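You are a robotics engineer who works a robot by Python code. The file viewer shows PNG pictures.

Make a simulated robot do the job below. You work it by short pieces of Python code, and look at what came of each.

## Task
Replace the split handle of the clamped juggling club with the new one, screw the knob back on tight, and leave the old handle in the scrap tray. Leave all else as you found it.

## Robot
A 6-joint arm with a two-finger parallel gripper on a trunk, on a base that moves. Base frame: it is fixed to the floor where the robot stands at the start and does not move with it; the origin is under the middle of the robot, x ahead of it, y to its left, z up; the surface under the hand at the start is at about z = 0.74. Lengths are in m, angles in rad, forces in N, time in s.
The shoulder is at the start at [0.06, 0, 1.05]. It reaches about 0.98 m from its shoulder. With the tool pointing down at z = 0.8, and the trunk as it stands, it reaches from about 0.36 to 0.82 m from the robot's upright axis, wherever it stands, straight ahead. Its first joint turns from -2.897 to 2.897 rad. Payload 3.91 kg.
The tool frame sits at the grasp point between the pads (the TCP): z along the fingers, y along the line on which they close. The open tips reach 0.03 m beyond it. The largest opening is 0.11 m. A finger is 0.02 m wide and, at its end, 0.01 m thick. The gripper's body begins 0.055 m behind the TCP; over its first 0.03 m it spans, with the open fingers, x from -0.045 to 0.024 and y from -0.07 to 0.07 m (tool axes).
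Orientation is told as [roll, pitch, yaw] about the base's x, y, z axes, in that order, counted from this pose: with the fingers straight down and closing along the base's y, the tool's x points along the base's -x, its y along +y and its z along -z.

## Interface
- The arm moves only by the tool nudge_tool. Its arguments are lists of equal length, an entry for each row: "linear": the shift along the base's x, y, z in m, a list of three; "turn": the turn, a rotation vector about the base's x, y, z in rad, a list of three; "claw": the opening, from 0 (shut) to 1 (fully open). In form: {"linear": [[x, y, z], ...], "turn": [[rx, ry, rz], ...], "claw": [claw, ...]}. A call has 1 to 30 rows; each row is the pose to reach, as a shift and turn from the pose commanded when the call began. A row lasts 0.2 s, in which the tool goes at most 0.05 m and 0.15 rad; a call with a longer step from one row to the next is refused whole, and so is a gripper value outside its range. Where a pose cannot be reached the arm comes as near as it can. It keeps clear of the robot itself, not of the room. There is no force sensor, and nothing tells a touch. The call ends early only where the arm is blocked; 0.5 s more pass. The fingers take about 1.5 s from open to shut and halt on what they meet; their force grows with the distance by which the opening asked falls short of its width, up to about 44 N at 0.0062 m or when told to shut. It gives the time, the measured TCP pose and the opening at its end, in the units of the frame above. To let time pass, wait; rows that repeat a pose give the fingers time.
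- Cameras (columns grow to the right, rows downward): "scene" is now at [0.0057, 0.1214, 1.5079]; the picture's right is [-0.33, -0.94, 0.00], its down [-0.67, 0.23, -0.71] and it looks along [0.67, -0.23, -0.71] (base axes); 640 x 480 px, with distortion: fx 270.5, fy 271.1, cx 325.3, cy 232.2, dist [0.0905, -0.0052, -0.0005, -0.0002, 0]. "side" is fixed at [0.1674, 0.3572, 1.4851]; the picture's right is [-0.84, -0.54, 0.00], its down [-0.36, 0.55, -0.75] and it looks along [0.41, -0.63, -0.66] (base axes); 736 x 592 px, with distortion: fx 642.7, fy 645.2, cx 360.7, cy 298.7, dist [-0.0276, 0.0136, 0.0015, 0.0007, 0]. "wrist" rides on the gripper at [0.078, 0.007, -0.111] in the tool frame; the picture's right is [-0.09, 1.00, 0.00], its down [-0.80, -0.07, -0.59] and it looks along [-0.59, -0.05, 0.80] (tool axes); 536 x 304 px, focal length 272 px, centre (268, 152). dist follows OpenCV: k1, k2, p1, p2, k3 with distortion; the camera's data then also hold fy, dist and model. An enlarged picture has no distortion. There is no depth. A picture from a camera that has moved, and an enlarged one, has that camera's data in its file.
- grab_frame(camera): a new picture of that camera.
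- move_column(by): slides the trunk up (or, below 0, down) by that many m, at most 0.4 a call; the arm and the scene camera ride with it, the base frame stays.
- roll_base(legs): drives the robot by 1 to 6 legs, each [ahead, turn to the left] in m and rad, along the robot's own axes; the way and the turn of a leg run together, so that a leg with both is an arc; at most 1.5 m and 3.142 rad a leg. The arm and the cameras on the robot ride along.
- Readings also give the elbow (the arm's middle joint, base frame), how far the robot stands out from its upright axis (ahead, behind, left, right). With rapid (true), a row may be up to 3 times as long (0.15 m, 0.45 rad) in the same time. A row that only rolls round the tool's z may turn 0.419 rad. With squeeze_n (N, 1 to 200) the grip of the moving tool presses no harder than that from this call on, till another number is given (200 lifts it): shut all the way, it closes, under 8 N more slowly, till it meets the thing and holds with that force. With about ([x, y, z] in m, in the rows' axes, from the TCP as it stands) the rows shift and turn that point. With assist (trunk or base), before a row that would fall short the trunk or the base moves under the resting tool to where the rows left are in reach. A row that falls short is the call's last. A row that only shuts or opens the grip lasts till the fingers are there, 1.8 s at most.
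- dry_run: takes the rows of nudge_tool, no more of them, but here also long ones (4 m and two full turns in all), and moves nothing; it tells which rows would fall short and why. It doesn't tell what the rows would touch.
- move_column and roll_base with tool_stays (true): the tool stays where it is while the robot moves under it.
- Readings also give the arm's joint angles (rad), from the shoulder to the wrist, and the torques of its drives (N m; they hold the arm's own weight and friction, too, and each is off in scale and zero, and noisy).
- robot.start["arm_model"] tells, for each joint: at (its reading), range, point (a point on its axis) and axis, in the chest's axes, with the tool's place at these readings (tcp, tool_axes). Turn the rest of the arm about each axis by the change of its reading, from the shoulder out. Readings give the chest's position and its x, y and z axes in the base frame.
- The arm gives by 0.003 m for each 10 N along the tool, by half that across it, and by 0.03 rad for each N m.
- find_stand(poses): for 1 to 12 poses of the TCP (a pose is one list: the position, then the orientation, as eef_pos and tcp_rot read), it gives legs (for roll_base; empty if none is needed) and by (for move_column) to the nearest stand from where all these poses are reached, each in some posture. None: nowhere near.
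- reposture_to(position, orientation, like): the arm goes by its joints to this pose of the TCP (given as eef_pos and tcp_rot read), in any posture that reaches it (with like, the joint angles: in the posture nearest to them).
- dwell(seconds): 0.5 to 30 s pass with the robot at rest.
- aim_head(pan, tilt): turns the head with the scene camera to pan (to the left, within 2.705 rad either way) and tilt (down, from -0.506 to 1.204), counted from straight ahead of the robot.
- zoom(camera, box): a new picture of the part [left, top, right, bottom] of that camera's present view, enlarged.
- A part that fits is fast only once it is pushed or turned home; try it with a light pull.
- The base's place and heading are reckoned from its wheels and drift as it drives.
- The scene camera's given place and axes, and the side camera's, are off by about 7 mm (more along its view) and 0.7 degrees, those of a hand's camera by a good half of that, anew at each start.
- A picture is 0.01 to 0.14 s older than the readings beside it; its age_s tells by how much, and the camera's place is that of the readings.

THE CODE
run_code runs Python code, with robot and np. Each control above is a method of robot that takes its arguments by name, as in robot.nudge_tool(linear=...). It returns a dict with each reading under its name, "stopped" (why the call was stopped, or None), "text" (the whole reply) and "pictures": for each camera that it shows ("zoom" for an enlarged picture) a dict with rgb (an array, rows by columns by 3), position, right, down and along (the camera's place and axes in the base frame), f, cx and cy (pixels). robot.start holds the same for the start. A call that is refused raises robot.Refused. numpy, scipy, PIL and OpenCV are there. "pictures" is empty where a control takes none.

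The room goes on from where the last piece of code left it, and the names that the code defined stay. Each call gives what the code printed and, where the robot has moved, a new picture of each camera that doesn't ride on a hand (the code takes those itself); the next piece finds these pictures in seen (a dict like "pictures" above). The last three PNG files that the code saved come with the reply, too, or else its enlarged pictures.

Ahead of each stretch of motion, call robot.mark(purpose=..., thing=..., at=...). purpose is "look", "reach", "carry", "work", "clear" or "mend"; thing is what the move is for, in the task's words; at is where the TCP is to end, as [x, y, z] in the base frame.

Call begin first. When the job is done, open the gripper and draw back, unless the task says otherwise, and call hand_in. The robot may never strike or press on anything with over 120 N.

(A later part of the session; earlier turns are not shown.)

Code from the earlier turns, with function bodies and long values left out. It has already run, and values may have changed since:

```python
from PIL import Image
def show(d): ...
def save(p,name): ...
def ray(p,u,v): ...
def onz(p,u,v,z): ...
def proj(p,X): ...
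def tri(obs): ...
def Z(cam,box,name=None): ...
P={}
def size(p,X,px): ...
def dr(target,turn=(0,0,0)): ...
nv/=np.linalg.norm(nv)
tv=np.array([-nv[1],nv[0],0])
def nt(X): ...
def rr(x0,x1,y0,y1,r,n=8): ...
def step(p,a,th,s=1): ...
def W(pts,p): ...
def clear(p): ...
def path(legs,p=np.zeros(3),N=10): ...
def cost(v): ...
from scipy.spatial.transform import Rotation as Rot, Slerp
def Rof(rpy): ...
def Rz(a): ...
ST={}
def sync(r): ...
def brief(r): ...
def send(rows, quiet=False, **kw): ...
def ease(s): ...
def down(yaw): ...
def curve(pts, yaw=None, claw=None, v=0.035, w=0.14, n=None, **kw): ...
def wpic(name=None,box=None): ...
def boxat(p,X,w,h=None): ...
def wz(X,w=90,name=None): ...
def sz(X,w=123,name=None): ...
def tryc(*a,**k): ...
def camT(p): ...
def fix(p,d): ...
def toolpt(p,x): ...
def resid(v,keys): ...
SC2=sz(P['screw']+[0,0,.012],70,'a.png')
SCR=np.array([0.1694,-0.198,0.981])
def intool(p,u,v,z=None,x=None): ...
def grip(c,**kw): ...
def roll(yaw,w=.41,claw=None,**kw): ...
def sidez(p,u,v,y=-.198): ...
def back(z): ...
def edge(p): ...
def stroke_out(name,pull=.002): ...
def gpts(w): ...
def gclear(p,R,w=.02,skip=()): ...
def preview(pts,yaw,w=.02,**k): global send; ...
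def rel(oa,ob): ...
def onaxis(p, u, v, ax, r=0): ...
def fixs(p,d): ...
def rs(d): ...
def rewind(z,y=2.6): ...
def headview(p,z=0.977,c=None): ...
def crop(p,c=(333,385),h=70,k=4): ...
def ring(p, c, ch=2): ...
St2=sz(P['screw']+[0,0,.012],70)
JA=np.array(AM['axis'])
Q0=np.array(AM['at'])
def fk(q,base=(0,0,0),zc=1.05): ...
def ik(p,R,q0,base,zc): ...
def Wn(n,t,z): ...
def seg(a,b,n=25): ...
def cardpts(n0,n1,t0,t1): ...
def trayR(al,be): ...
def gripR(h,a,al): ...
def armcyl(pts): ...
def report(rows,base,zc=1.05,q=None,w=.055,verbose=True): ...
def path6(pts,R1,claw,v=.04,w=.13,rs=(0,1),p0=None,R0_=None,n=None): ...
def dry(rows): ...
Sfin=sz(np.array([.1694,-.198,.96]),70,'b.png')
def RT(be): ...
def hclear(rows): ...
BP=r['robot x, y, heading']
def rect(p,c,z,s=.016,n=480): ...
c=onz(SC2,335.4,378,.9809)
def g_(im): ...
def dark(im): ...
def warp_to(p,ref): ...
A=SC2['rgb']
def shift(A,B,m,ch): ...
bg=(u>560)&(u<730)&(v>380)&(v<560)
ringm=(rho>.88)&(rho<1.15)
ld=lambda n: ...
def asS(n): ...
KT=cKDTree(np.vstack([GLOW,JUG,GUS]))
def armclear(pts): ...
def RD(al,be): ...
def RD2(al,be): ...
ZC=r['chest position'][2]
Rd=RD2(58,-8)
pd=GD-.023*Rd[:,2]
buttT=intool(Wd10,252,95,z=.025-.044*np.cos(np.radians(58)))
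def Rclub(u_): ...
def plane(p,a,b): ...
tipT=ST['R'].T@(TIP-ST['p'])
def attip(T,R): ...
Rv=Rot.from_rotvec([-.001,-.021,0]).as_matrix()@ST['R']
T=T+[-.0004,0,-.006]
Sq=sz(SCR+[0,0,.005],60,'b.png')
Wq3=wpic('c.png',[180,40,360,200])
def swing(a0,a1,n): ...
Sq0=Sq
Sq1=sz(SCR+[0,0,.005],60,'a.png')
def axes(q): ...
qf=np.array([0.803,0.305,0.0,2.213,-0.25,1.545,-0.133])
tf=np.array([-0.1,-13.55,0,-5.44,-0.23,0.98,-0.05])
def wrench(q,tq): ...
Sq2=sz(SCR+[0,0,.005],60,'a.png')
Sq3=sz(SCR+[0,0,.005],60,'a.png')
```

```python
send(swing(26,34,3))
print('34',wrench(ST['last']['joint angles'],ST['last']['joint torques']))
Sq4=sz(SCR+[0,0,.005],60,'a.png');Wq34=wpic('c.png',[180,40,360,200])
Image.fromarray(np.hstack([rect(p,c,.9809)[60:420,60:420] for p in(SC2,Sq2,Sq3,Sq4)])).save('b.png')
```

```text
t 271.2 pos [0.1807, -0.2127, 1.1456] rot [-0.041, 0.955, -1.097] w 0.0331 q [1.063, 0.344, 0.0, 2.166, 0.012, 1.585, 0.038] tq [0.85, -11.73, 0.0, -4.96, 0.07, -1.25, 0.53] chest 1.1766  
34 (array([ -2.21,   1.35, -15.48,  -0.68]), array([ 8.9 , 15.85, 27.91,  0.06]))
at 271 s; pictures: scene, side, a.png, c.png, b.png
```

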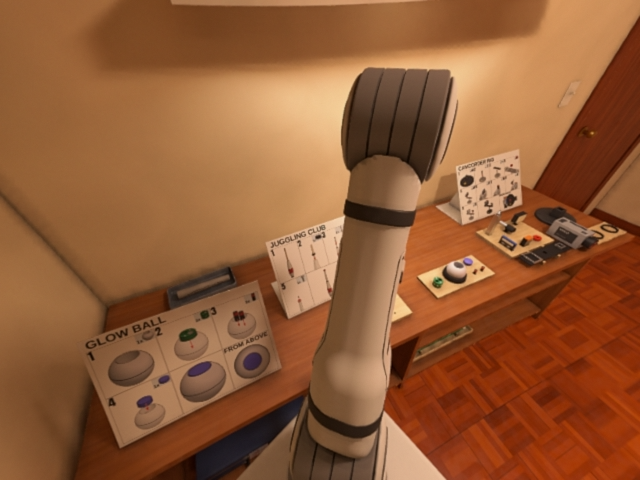

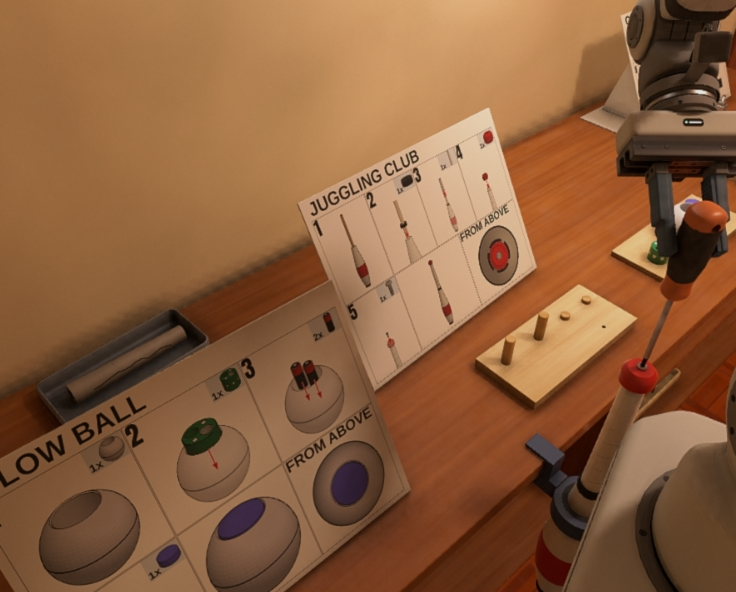

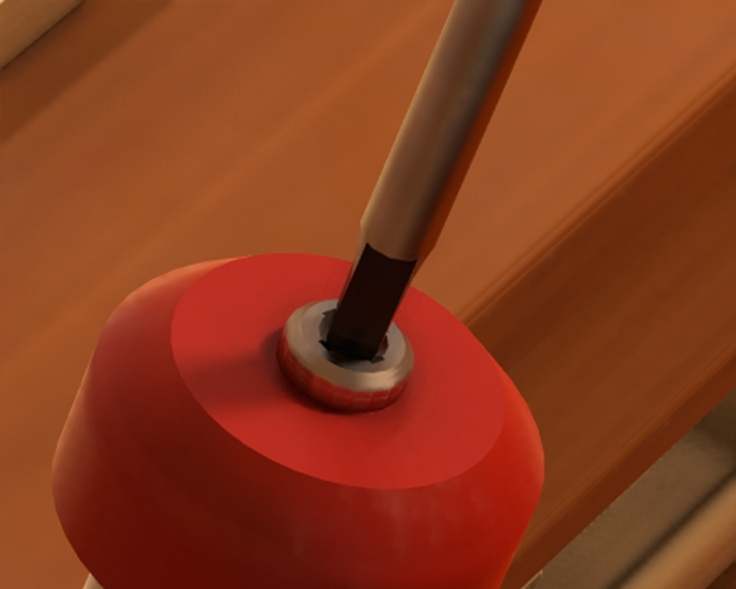

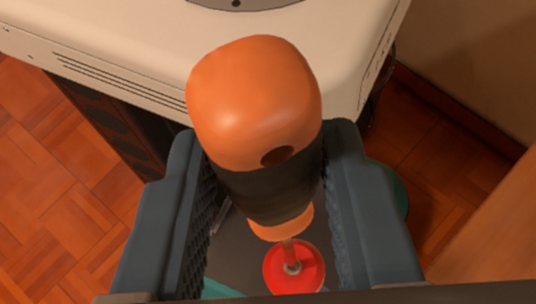

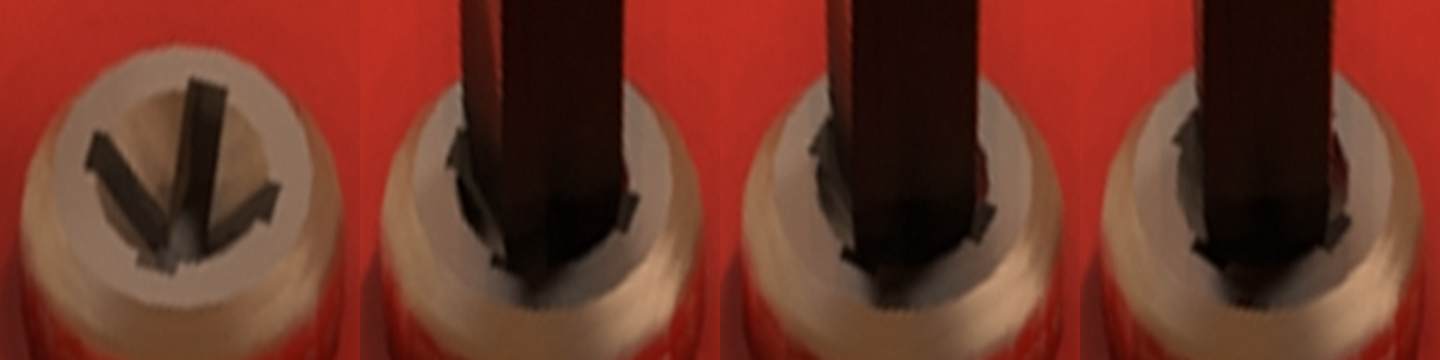

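```python
robot.mark(purpose='clear',thing='the screwdriver, out of the screw',at=[0.181,-0.213,1.18])
rows=swing(34,30.5,2);Rw=rows[-1][1]
rows+=path6([attip(T+[0,0,.035],Rw)],Rw,.2,v=.009,p0=rows[-1][0],R0_=Rw)
send(rows)
Sq5=sz(P['screw']+[0,0,.012],70,'a.png');Wq35=wpic('c.png',[180,40,360,200])
Image.fromarray(np.hstack([rect(p,c,.9809)[60:420,60:420] for p in(SC2,St2,Sq4,Sq5)])).save('b.png')
print('height vs start (px)',shift(A,Sq5['rgb'],ringm,2),shift(A,Sq5['rgb'],ringm,1),'bg',shift(A,Sq5['rgb'],bg,1))
```

```text
t 273.1 pos [0.1815, -0.2121, 1.1791] rot [-0.055, 0.939, -1.068] w 0.0331 q [1.042, 0.274, 0.0, 2.147, -0.007, 1.662, 0.035] tq [0.12, -12.81, 0.12, -5.9, -0.09, 1.08, -0.1] chest 1.1766  
height vs start (px) [-0.06  0.  ] [ 0. -0.] bg [ 0.01 -0.01]
at 273 s; pictures: scene, side, a.png, c.png, b.png
```

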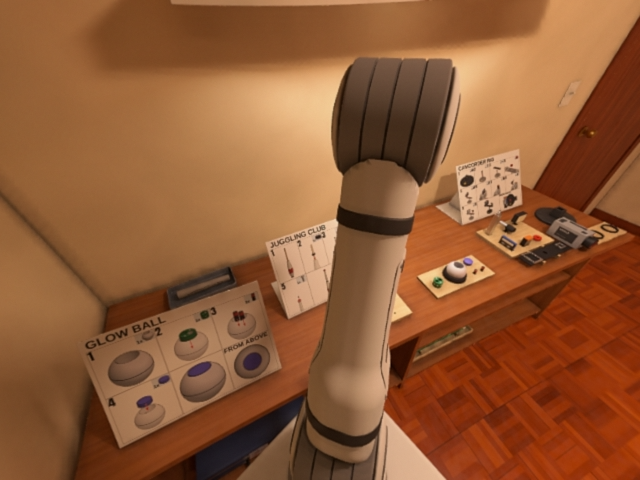

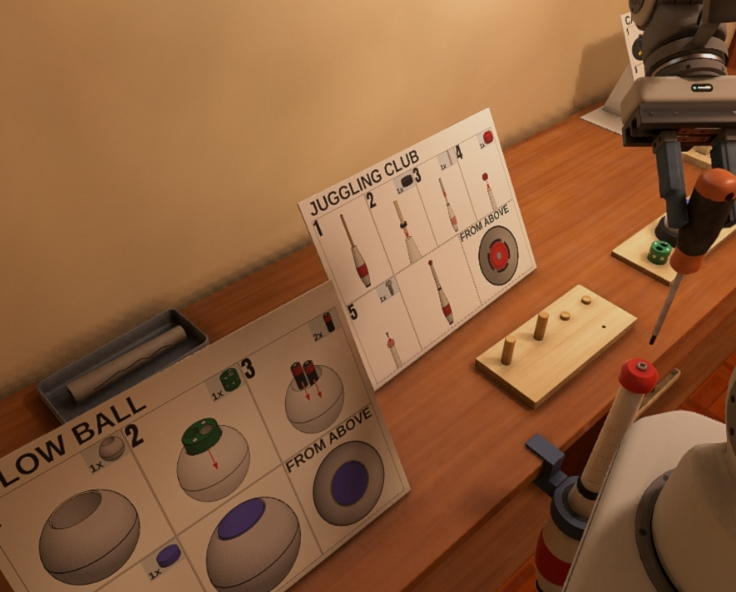

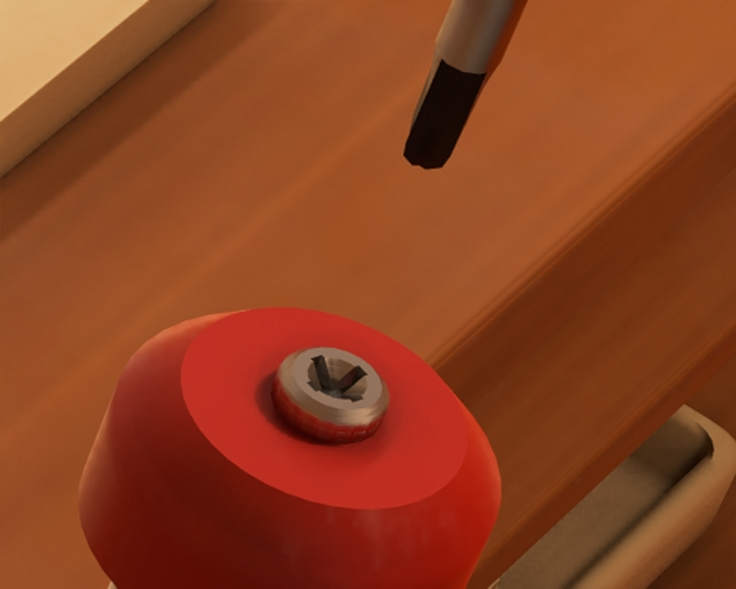

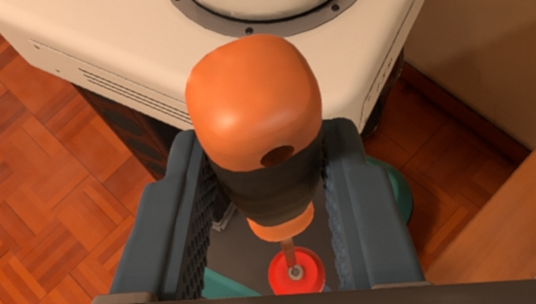

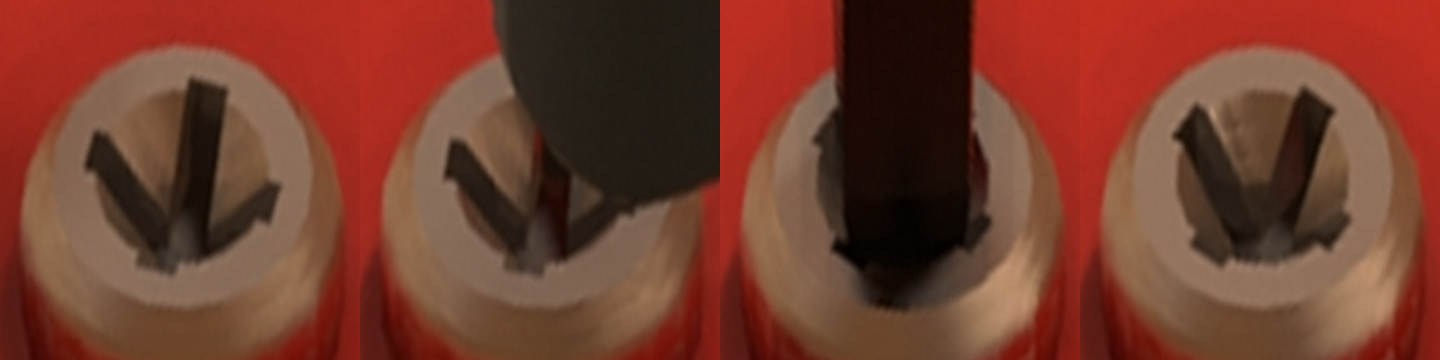

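```python
robot.mark(purpose='carry',thing='the screwdriver, back to its place',at=[float(x) for x in pd])
HT=seg(buttT,tipT,12)
mid=Wn(.55,.14,1.16)
r1=path6([ST['p']+[.06,0,.05],Wn(.45,.08,1.20),mid],Rd,.2,v=.04,w=.13)
r2=path6([Wn(.64,.19,1.13),Wn(.68,.21,1.0),pd+[0,0,.10]+.02*nv,pd+[0,0,.025]+.002*nv],Rd,.2,v=.04,p0=mid,R0_=Rd)
q=report(r1[::3]+r1[-1:]+r2[::3]+r2[-1:],BP,ZC,w=.034);hclear(r1[::2]+r2[::2]);print(len(r1),len(r2))
cl=min(KT.query(np.vstack([HT,gpts(.034)])@R.T+p)[0].min() for p,R,c in r1+r2);print(cl)
if cl>.035:
    send(r1+r2)
    send(path6([pd+[0,0,.0005]],Rd,.2,v=.007))
    wpic('a.png',[180,40,360,200])
```

```text
0 [ 0.192 -0.211  1.183] [ 1.01  0.26  0.    2.13 -0.    1.66 -0.07] e0.0000 dq0.10 armcard 0.389 gcard 0.321 armclub 0.238 {'club': 0.176, 'peg2': 0.391} zmin 1.154 wall 0.425
1 [ 0.24  -0.192  1.199] [ 0.87  0.21  0.    2.1   0.06  1.64 -0.32] e0.0000 dq0.26 armcard 0.387 gcard 0.296 armclub 0.238 {'club': 0.183, 'peg2': 0.403} zmin 1.160 wall 0.394
2 [ 0.304 -0.157  1.204] [ 0.71  0.19  0.    2.05  0.17  1.58 -0.55] e0.0000 dq0.22 armcard 0.363 gcard 0.265 armclub 0.238 {'club': 0.208, 'peg2': 0.418} zmin 1.159 wall 0.369
3 [ 0.374 -0.116  1.2  ] [ 0.54  0.22  0.    1.99  0.28  1.48 -0.77] e0.0000 dq0.22 armcard 0.341 gcard 0.204 armclub 0.238 {'club': 0.251, 'peg2': 0.439} zmin 1.154 wall 0.325
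4 [ 0.444 -0.076  1.191] [ 0.41  0.28  0.    1.92  0.38  1.36 -1.02] e0.0000 dq0.25 armcard 0.323 gcard 0.153 armclub 0.238 {'club': 0.317, 'peg2': 0.467} zmin 1.146 wall 0.287
5 [ 0.507 -0.043  1.178] [ 0.33  0.35  0.    1.84  0.48  1.25 -1.33] e0.0000 dq0.31 armcard 0.307 gcard 0.129 armclub 0.238 {'club': 0.35, 'peg2': 0.486} zmin 1.133 wall 0.261
6 [ 0.556 -0.024  1.164] [ 0.29  0.43  0.    1.77  0.59  1.16 -1.69] e0.0000 dq0.37 armcard 0.290 gcard 0.126 armclub 0.238 {'club': 0.365, 'peg2': 0.486} zmin 1.125 wall 0.248
7 [ 0.567 -0.02   1.16 ] [ 0.29  0.45  0.    1.76  0.63  1.14 -1.83] e0.0000 dq0.14 armcard 0.285 gcard 0.126 armclub 0.238 {'club': 0.373, 'peg2': 0.482} zmin 1.123 wall 0.242
8 [ 0.585 -0.016  1.153] [ 0.27  0.49  0.    1.71  0.63  1.14 -1.82] e0.0000 dq0.05 armcard 0.281 gcard 0.121 armclub 0.238 {'club': 0.384, 'peg2': 0.485} zmin 1.117 wall 0.226
9 [ 0.649 -0.001  1.093] [ 0.22  0.7   0.    1.53  0.65  1.1  -1.8 ] e0.0000 dq0.21 armcard 0.235 gcard 0.083 armclub 0.238 {'club': 0.417, 'peg2': 0.479} zmin 1.056 wall 0.169
10 [0.679 0.013 0.983] [ 0.19  0.92  0.    1.43  0.71  0.98 -1.87] e0.0000 dq0.22 armcard 0.148 gcard 0.058 armclub 0.238 {'club': 0.424, 'peg2': 0.442} zmin 0.946 wall 0.144
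11 [0.67  0.024 0.873] [ 0.18  1.1   0.    1.42  0.8   0.85 -2.01] e0.0000 dq0.18 armcard 0.086 gcard 0.055 armclub 0.233 {'club': 0.409, 'peg2': 0.396} zmin 0.836 wall 0.156
12 [0.653 0.03  0.8  ] [ 0.17  1.23  0.    1.41  0.88  0.78 -2.12] e0.0000 dq0.12 armcard 0.039 gcard 0.036 armclub 0.225 {'club': 0.393, 'peg2': 0.368} zmin 0.763 wall 0.173
13 [0.653 0.03  0.8  ] [ 0.17  1.23  0.    1.41  0.88  0.78 -2.12] e0.0000 dq0.00 armcard 0.039 gcard 0.036 armclub 0.225 {'club': 0.393, 'peg2': 0.368} zmin 0.763 wall 0.173
[ 0.196 -0.192  1.013] card 0.285 club 0.018 | [ 0.251 -0.172  1.028] card 0.238 club 0.064 | [ 0.311 -0.139  1.043] card 0.184 club 0.130 | [ 0.373 -0.098  1.058] card 0.135 club 0.196 | [ 0.431 -0.053  1.073] card 0.102 club 0.247 | [ 0.485 -0.005  1.087] card 0.084 club 0.278 | [0.531 0.04  1.1  ] card 0.082 club 0.308 | [0.567 0.081 1.111] card 0.089 club 0.340 | [0.592 0.114 1.12 ] card 0.098 club 0.372 | [0.604 0.137 1.127] card 0.106 club 0.400 | [0.622 0.148 1.124] card 0.105 club 0.426 | [0.666 0.159 1.091] card 0.092 club 0.459 | [0.702 0.169 1.029] card 0.085 club 0.483 | [0.716 0.178 0.953] card 0.105 club 0.495 | [0.713 0.185 0.877] card 0.093 club 0.495 | [0.701 0.191 0.813] card 0.065 club 0.486 | [0.69  0.194 0.77 ] card 0.043 club 0.478 | 
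20 13
0.035613405961259066
t 280.8 pos [0.6511, 0.0306, 0.8007] rot [0.164, -0.554, 1.205] w 0.0331 q [0.171, 1.223, 0.0, 1.41, 0.885, 0.775, -2.121] tq [-0.03, -26.86, -0.03, -5.48, 0.24, 0.49, -0.02] chest 1.1767  
t 282.3 pos [0.6509, 0.0304, 0.7765] rot [0.164, -0.554, 1.205] w 0.0331 q [0.171, 1.274, 0.0, 1.381, 0.902, 0.763, -2.145] tq [0.6, -26.09, 0.04, -5.44, 0.29, 0.44, -0.11] chest 1.1767
at 282 s; pictures: scene, side, a.png
```

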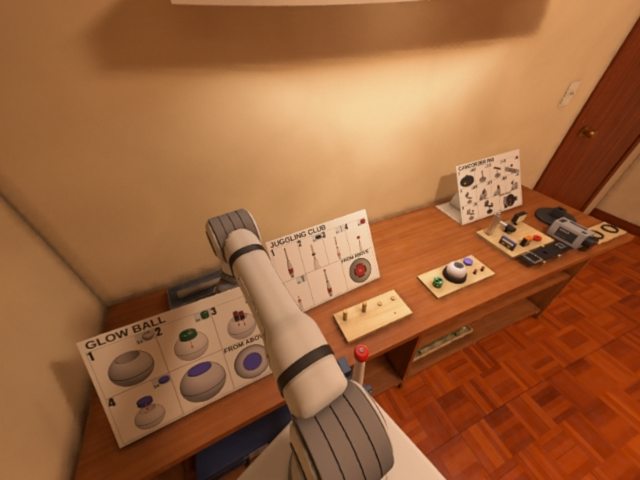

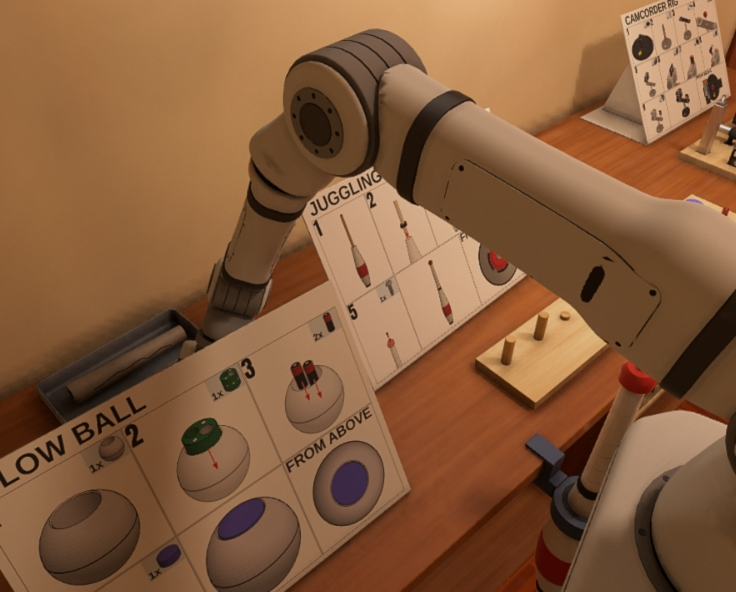

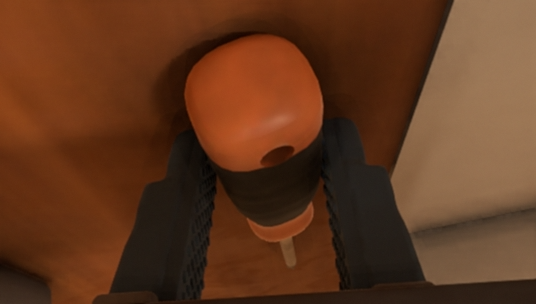

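```python
import inspect
print(ST['p'],ST['c'],pd)
print(ST['R'])
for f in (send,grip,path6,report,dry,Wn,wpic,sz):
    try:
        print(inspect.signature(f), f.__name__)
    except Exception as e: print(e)
print({k:ST['last'][k] for k in ST['last'] if k not in('pictures','text')})
r1=path6([pd+[0,0,.025]+.002*nv],Rd,.46,v=.012)
print(len(r1),r1[-1])
r2=path6([pd+[0,0,.10]+.02*nv,Wn(.68,.21,1.0),Wn(.64,.19,1.13),Wn(.55,.14,1.16)],Rd,.46,p0=pd+[0,0,.025]+.002*nv,R0_=Rd)
print(len(r2))
for r in r2: print(np.round(r[0],3), round(float(np.dot(r[0],nv)),3), round(float(np.dot(r[0],tv)),3), r[2])
```

```text
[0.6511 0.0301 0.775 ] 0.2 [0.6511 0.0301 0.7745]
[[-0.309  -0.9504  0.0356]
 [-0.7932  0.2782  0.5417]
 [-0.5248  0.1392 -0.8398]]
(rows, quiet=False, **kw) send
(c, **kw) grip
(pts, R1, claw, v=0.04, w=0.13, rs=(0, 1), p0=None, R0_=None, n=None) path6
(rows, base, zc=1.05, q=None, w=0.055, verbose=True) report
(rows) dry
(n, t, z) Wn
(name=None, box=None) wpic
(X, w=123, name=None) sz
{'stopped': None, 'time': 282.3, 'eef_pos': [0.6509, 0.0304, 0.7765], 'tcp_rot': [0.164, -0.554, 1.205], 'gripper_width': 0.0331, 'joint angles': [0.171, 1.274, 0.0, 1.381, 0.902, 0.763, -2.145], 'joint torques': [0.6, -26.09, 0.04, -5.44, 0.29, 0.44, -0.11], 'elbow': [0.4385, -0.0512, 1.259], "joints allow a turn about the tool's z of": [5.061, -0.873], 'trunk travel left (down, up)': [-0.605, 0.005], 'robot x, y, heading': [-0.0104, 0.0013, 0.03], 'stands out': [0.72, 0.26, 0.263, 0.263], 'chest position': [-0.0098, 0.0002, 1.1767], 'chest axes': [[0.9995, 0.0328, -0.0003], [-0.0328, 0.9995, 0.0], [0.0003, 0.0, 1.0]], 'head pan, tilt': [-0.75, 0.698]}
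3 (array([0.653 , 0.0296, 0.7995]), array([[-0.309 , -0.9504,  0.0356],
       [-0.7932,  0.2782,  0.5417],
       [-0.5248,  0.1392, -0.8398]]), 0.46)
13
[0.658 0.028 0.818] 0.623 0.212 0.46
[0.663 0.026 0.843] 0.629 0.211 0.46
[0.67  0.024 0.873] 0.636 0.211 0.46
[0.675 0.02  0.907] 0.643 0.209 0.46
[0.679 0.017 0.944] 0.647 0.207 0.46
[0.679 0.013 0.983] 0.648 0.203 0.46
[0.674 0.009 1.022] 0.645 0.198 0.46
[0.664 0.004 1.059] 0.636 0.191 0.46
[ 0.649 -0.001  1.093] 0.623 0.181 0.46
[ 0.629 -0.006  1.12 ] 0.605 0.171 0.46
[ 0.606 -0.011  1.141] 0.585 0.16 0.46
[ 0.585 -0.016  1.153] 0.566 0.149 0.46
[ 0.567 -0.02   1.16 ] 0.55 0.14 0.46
at 282 s; pictures: none, as the robot has not moved
```

```python
pA=pd+[0,0,.025]+.002*nv
r1=path6([pA],Rd,.46,v=.012)
r2=path6([pd+[0,0,.10]+.02*nv,Wn(.68,.21,1.0),Wn(.64,.19,1.13),Wn(.55,.14,1.16)],Rd,.46,p0=pA,R0_=Rd)
report(r1+r2,BP,ZC)
print(dry(r1+r2))
```

```text
0 [0.652 0.03  0.782] [ 0.17  1.26  0.    1.39  0.9   0.77 -2.14] e0.0000 dq0.01 armcard 0.031 gcard 0.031 armclub 0.223 {'club': 0.392, 'peg2': 0.364} zmin 0.744 wall 0.175
1 [0.652 0.03  0.792] [ 0.17  1.24  0.    1.4   0.89  0.77 -2.13] e0.0000 dq0.02 armcard 0.036 gcard 0.033 armclub 0.224 {'club': 0.393, 'peg2': 0.366} zmin 0.754 wall 0.174
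2 [0.653 0.03  0.8  ] [ 0.17  1.23  0.    1.41  0.88  0.78 -2.12] e0.0000 dq0.02 armcard 0.039 gcard 0.036 armclub 0.225 {'club': 0.393, 'peg2': 0.368} zmin 0.761 wall 0.173
3 [0.658 0.028 0.818] [ 0.17  1.19  0.    1.41  0.86  0.79 -2.09] e0.0000 dq0.03 armcard 0.051 gcard 0.043 armclub 0.228 {'club': 0.398, 'peg2': 0.374} zmin 0.780 wall 0.169
4 [0.663 0.026 0.843] [ 0.17  1.15  0.    1.42  0.83  0.82 -2.05] e0.0000 dq0.04 armcard 0.066 gcard 0.053 armclub 0.230 {'club': 0.403, 'peg2': 0.384} zmin 0.805 wall 0.162
5 [0.67  0.024 0.873] [ 0.18  1.1   0.    1.42  0.8   0.85 -2.01] e0.0000 dq0.05 armcard 0.086 gcard 0.055 armclub 0.233 {'club': 0.409, 'peg2': 0.396} zmin 0.835 wall 0.156
6 [0.675 0.02  0.907] [ 0.18  1.05  0.    1.42  0.77  0.89 -1.96] e0.0000 dq0.06 armcard 0.103 gcard 0.056 armclub 0.235 {'club': 0.414, 'peg2': 0.411} zmin 0.869 wall 0.149
7 [0.679 0.017 0.944] [ 0.19  0.99  0.    1.42  0.74  0.94 -1.91] e0.0000 dq0.06 armcard 0.122 gcard 0.055 armclub 0.237 {'club': 0.42, 'peg2': 0.428} zmin 0.906 wall 0.145
8 [0.679 0.013 0.983] [ 0.19  0.92  0.    1.43  0.71  0.98 -1.87] e0.0000 dq0.07 armcard 0.148 gcard 0.058 armclub 0.238 {'club': 0.424, 'peg2': 0.442} zmin 0.945 wall 0.144
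9 [0.674 0.009 1.022] [ 0.2   0.85  0.    1.45  0.68  1.02 -1.84] e0.0000 dq0.07 armcard 0.177 gcard 0.067 armclub 0.238 {'club': 0.425, 'peg2': 0.456} zmin 0.984 wall 0.147
10 [0.664 0.004 1.059] [ 0.21  0.78  0.    1.48  0.66  1.06 -1.81] e0.0000 dq0.08 armcard 0.206 gcard 0.065 armclub 0.238 {'club': 0.422, 'peg2': 0.469} zmin 1.021 wall 0.155
11 [ 0.649 -0.001  1.093] [ 0.22  0.7   0.    1.53  0.65  1.1  -1.8 ] e0.0000 dq0.08 armcard 0.235 gcard 0.077 armclub 0.238 {'club': 0.417, 'peg2': 0.479} zmin 1.055 wall 0.169
12 [ 0.629 -0.006  1.12 ] [ 0.24  0.62  0.    1.58  0.64  1.12 -1.79] e0.0000 dq0.08 armcard 0.259 gcard 0.094 armclub 0.238 {'club': 0.408, 'peg2': 0.485} zmin 1.082 wall 0.187
13 [ 0.606 -0.011  1.141] [ 0.25  0.55  0.    1.65  0.63  1.13 -1.8 ] e0.0000 dq0.07 armcard 0.273 gcard 0.111 armclub 0.238 {'club': 0.397, 'peg2': 0.487} zmin 1.102 wall 0.207
14 [ 0.585 -0.016  1.153] [ 0.27  0.49  0.    1.71  0.63  1.14 -1.82] e0.0000 dq0.06 armcard 0.281 gcard 0.121 armclub 0.238 {'club': 0.384, 'peg2': 0.485} zmin 1.115 wall 0.226
15 [ 0.567 -0.02   1.16 ] [ 0.29  0.45  0.    1.76  0.63  1.14 -1.83] e0.0000 dq0.05 armcard 0.285 gcard 0.128 armclub 0.238 {'club': 0.373, 'peg2': 0.482} zmin 1.122 wall 0.242
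every row is in reach
None
at 282 s; pictures: scene, side
```

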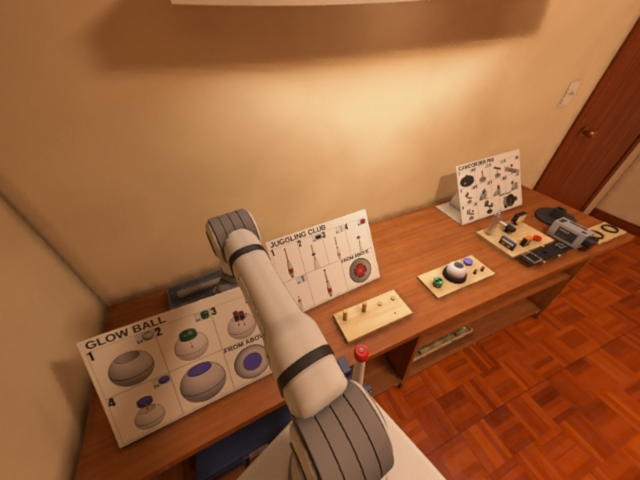

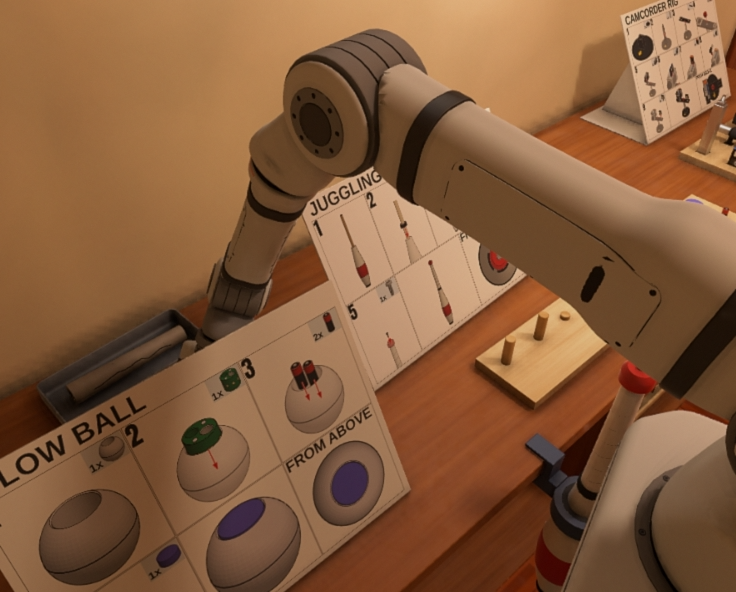

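```python
robot.mark(purpose='clear',thing='the screwdriver',at=[float(x) for x in Wn(.55,.14,1.16)])
grip(0.46)
print(ST['last']['gripper_width'])
allr=r1+r2
send(allr[:7])
print(ST['last']['stopped'],ST['last']['eef_pos'],ST['last']['gripper_width'])
wpic('a.png')
```

```text
t 283.0 pos [0.651, 0.0303, 0.776] rot [0.164, -0.554, 1.205] w 0.0501 q [0.171, 1.274, 0.0, 1.379, 0.902, 0.763, -2.143] tq [0.17, -26.02, -0.01, -5.44, 0.27, 0.46, -0.07] chest 1.1767  
0.0501
t 284.9 pos [0.6752, 0.0196, 0.9087] rot [0.164, -0.554, 1.205] w 0.0501 q [0.182, 1.042, 0.0, 1.422, 0.768, 0.894, -1.96] tq [-0.05, -25.41, -0.07, -6.94, 0.36, 0.42, -0.07] chest 1.1767  
None [0.6752, 0.0196, 0.9087] 0.0501
at 285 s; pictures: scene, side, a.png
```

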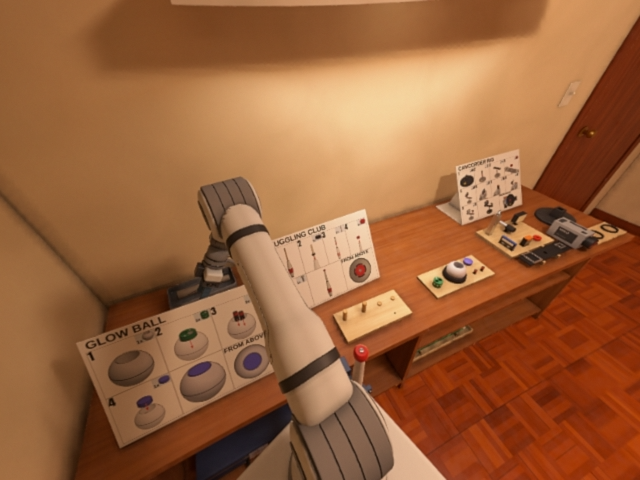

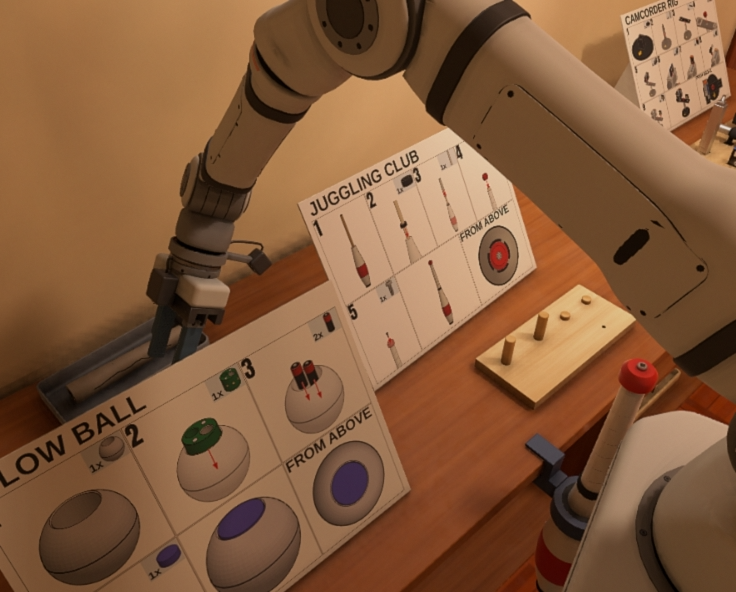

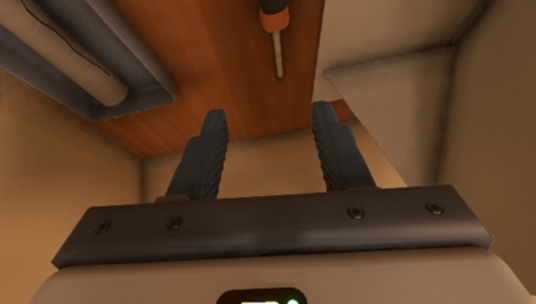

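```python
rest=allr[7:]
n=len(rest)
rest=[(r[0],r[1],float(0.46+(1-0.46)*min(1,(i+1)/(n-1)))) for i,r in enumerate(rest)]
report(rest,BP,ZC,w=0.11)
send(rest)
print(ST['last']['stopped'],ST['last']['eef_pos'],ST['last']['gripper_width'])
```

```text
0 [0.679 0.017 0.944] [ 0.19  0.99  0.    1.42  0.74  0.94 -1.91] e0.0000 dq0.05 armcard 0.122 gcard 0.052 armclub 0.237 {'club': 0.42, 'peg2': 0.428} zmin 0.902 wall 0.145
1 [0.679 0.013 0.983] [ 0.19  0.92  0.    1.43  0.71  0.98 -1.87] e0.0000 dq0.07 armcard 0.148 gcard 0.048 armclub 0.238 {'club': 0.424, 'peg2': 0.442} zmin 0.941 wall 0.144
2 [0.674 0.009 1.022] [ 0.2   0.85  0.    1.45  0.68  1.02 -1.84] e0.0000 dq0.07 armcard 0.177 gcard 0.039 armclub 0.238 {'club': 0.425, 'peg2': 0.456} zmin 0.980 wall 0.147
3 [0.664 0.004 1.059] [ 0.21  0.78  0.    1.48  0.66  1.06 -1.81] e0.0000 dq0.08 armcard 0.206 gcard 0.045 armclub 0.238 {'club': 0.422, 'peg2': 0.469} zmin 1.017 wall 0.155
4 [ 0.649 -0.001  1.093] [ 0.22  0.7   0.    1.53  0.65  1.1  -1.8 ] e0.0000 dq0.08 armcard 0.235 gcard 0.069 armclub 0.238 {'club': 0.417, 'peg2': 0.479} zmin 1.051 wall 0.169
5 [ 0.629 -0.006  1.12 ] [ 0.24  0.62  0.    1.58  0.64  1.12 -1.79] e0.0000 dq0.08 armcard 0.259 gcard 0.094 armclub 0.238 {'club': 0.408, 'peg2': 0.485} zmin 1.079 wall 0.187
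6 [ 0.606 -0.011  1.141] [ 0.25  0.55  0.    1.65  0.63  1.13 -1.8 ] e0.0000 dq0.07 armcard 0.273 gcard 0.112 armclub 0.238 {'club': 0.397, 'peg2': 0.487} zmin 1.099 wall 0.207
7 [ 0.585 -0.016  1.153] [ 0.27  0.49  0.    1.71  0.63  1.14 -1.82] e0.0000 dq0.06 armcard 0.281 gcard 0.126 armclub 0.238 {'club': 0.384, 'peg2': 0.485} zmin 1.111 wall 0.226
8 [ 0.567 -0.02   1.16 ] [ 0.29  0.45  0.    1.76  0.63  1.14 -1.83] e0.0000 dq0.05 armcard 0.285 gcard 0.136 armclub 0.238 {'club': 0.373, 'peg2': 0.482} zmin 1.118 wall 0.242
t 287.1 pos [0.5665, -0.0209, 1.16] rot [0.159, -0.557, 1.2] w 0.11 q [0.29, 0.445, 0.0, 1.763, 0.632, 1.141, -1.833] tq [-0.57, -17.87, 0.17, -8.14, 0.35, 0.34, -0.01] chest 1.1767  
None [0.5665, -0.0209, 1.16] 0.11
at 287 s; pictures: scene, side
```

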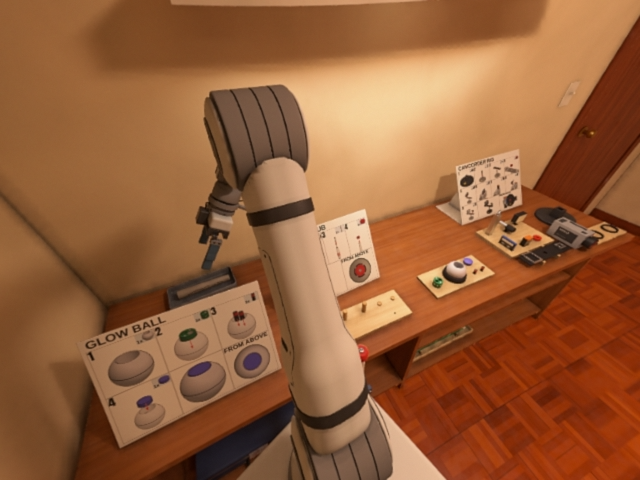

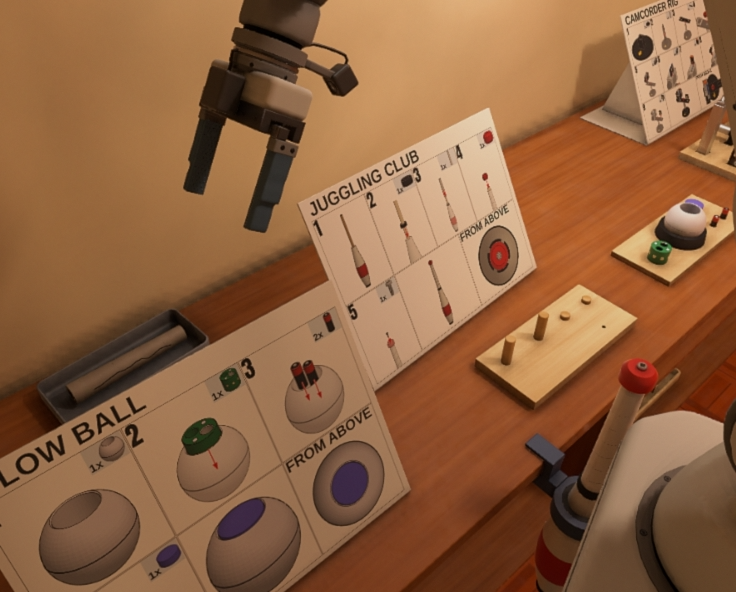

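```python
from PIL import Image
a=robot.zoom(camera='side',box=[520,340,720,560])['pictures']['zoom']['rgb']
b=robot.zoom(camera='side',box=[20,280,240,440])['pictures']['zoom']['rgb']
Image.fromarray(a).save('f1.png'); Image.fromarray(b).save('f2.png')
s0=robot.start['pictures']['side']['rgb']; s1=robot.grab_frame(camera='side')['pictures']['side']['rgb']
Image.fromarray(np.hstack([s0,s1])).save('f3.png')
```

```text
at 287 s; pictures: f1.png, f2.png, f3.png
```

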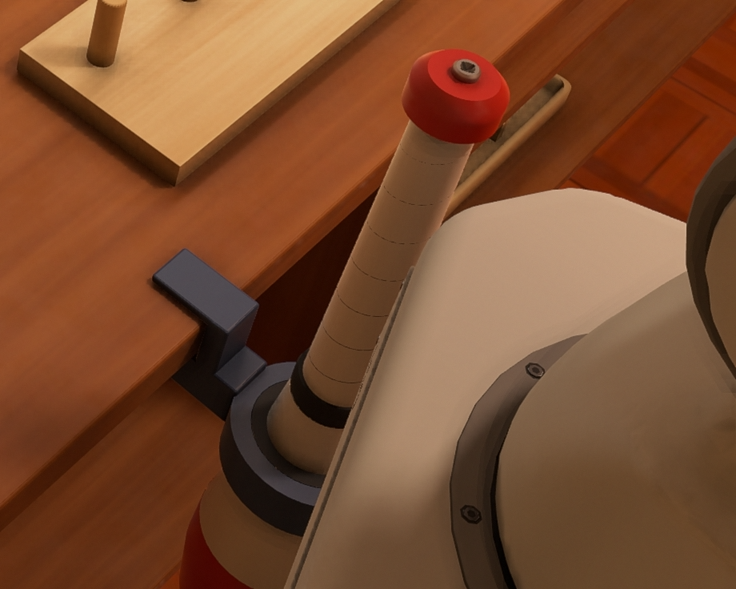

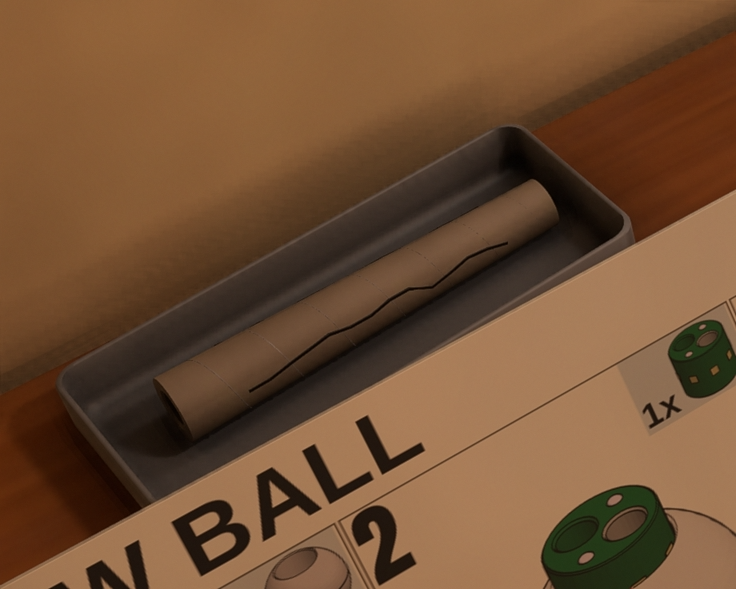

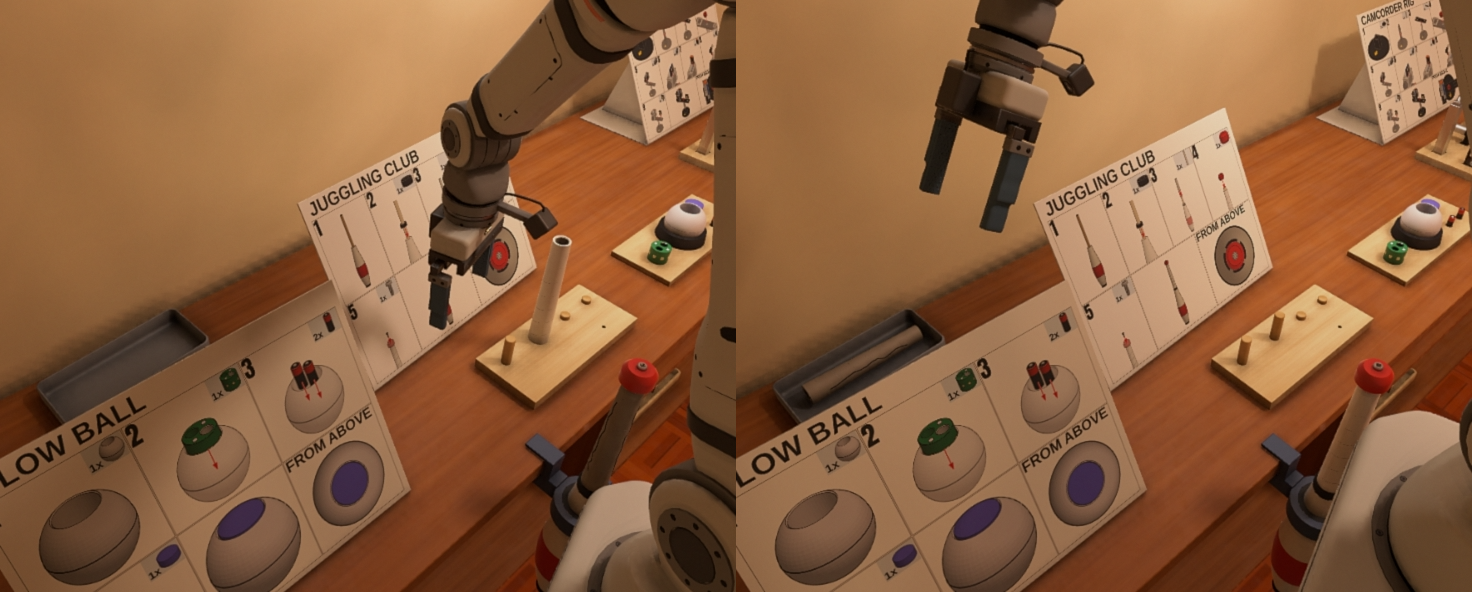

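Request:
hand_in()

```text
Handed in.
```

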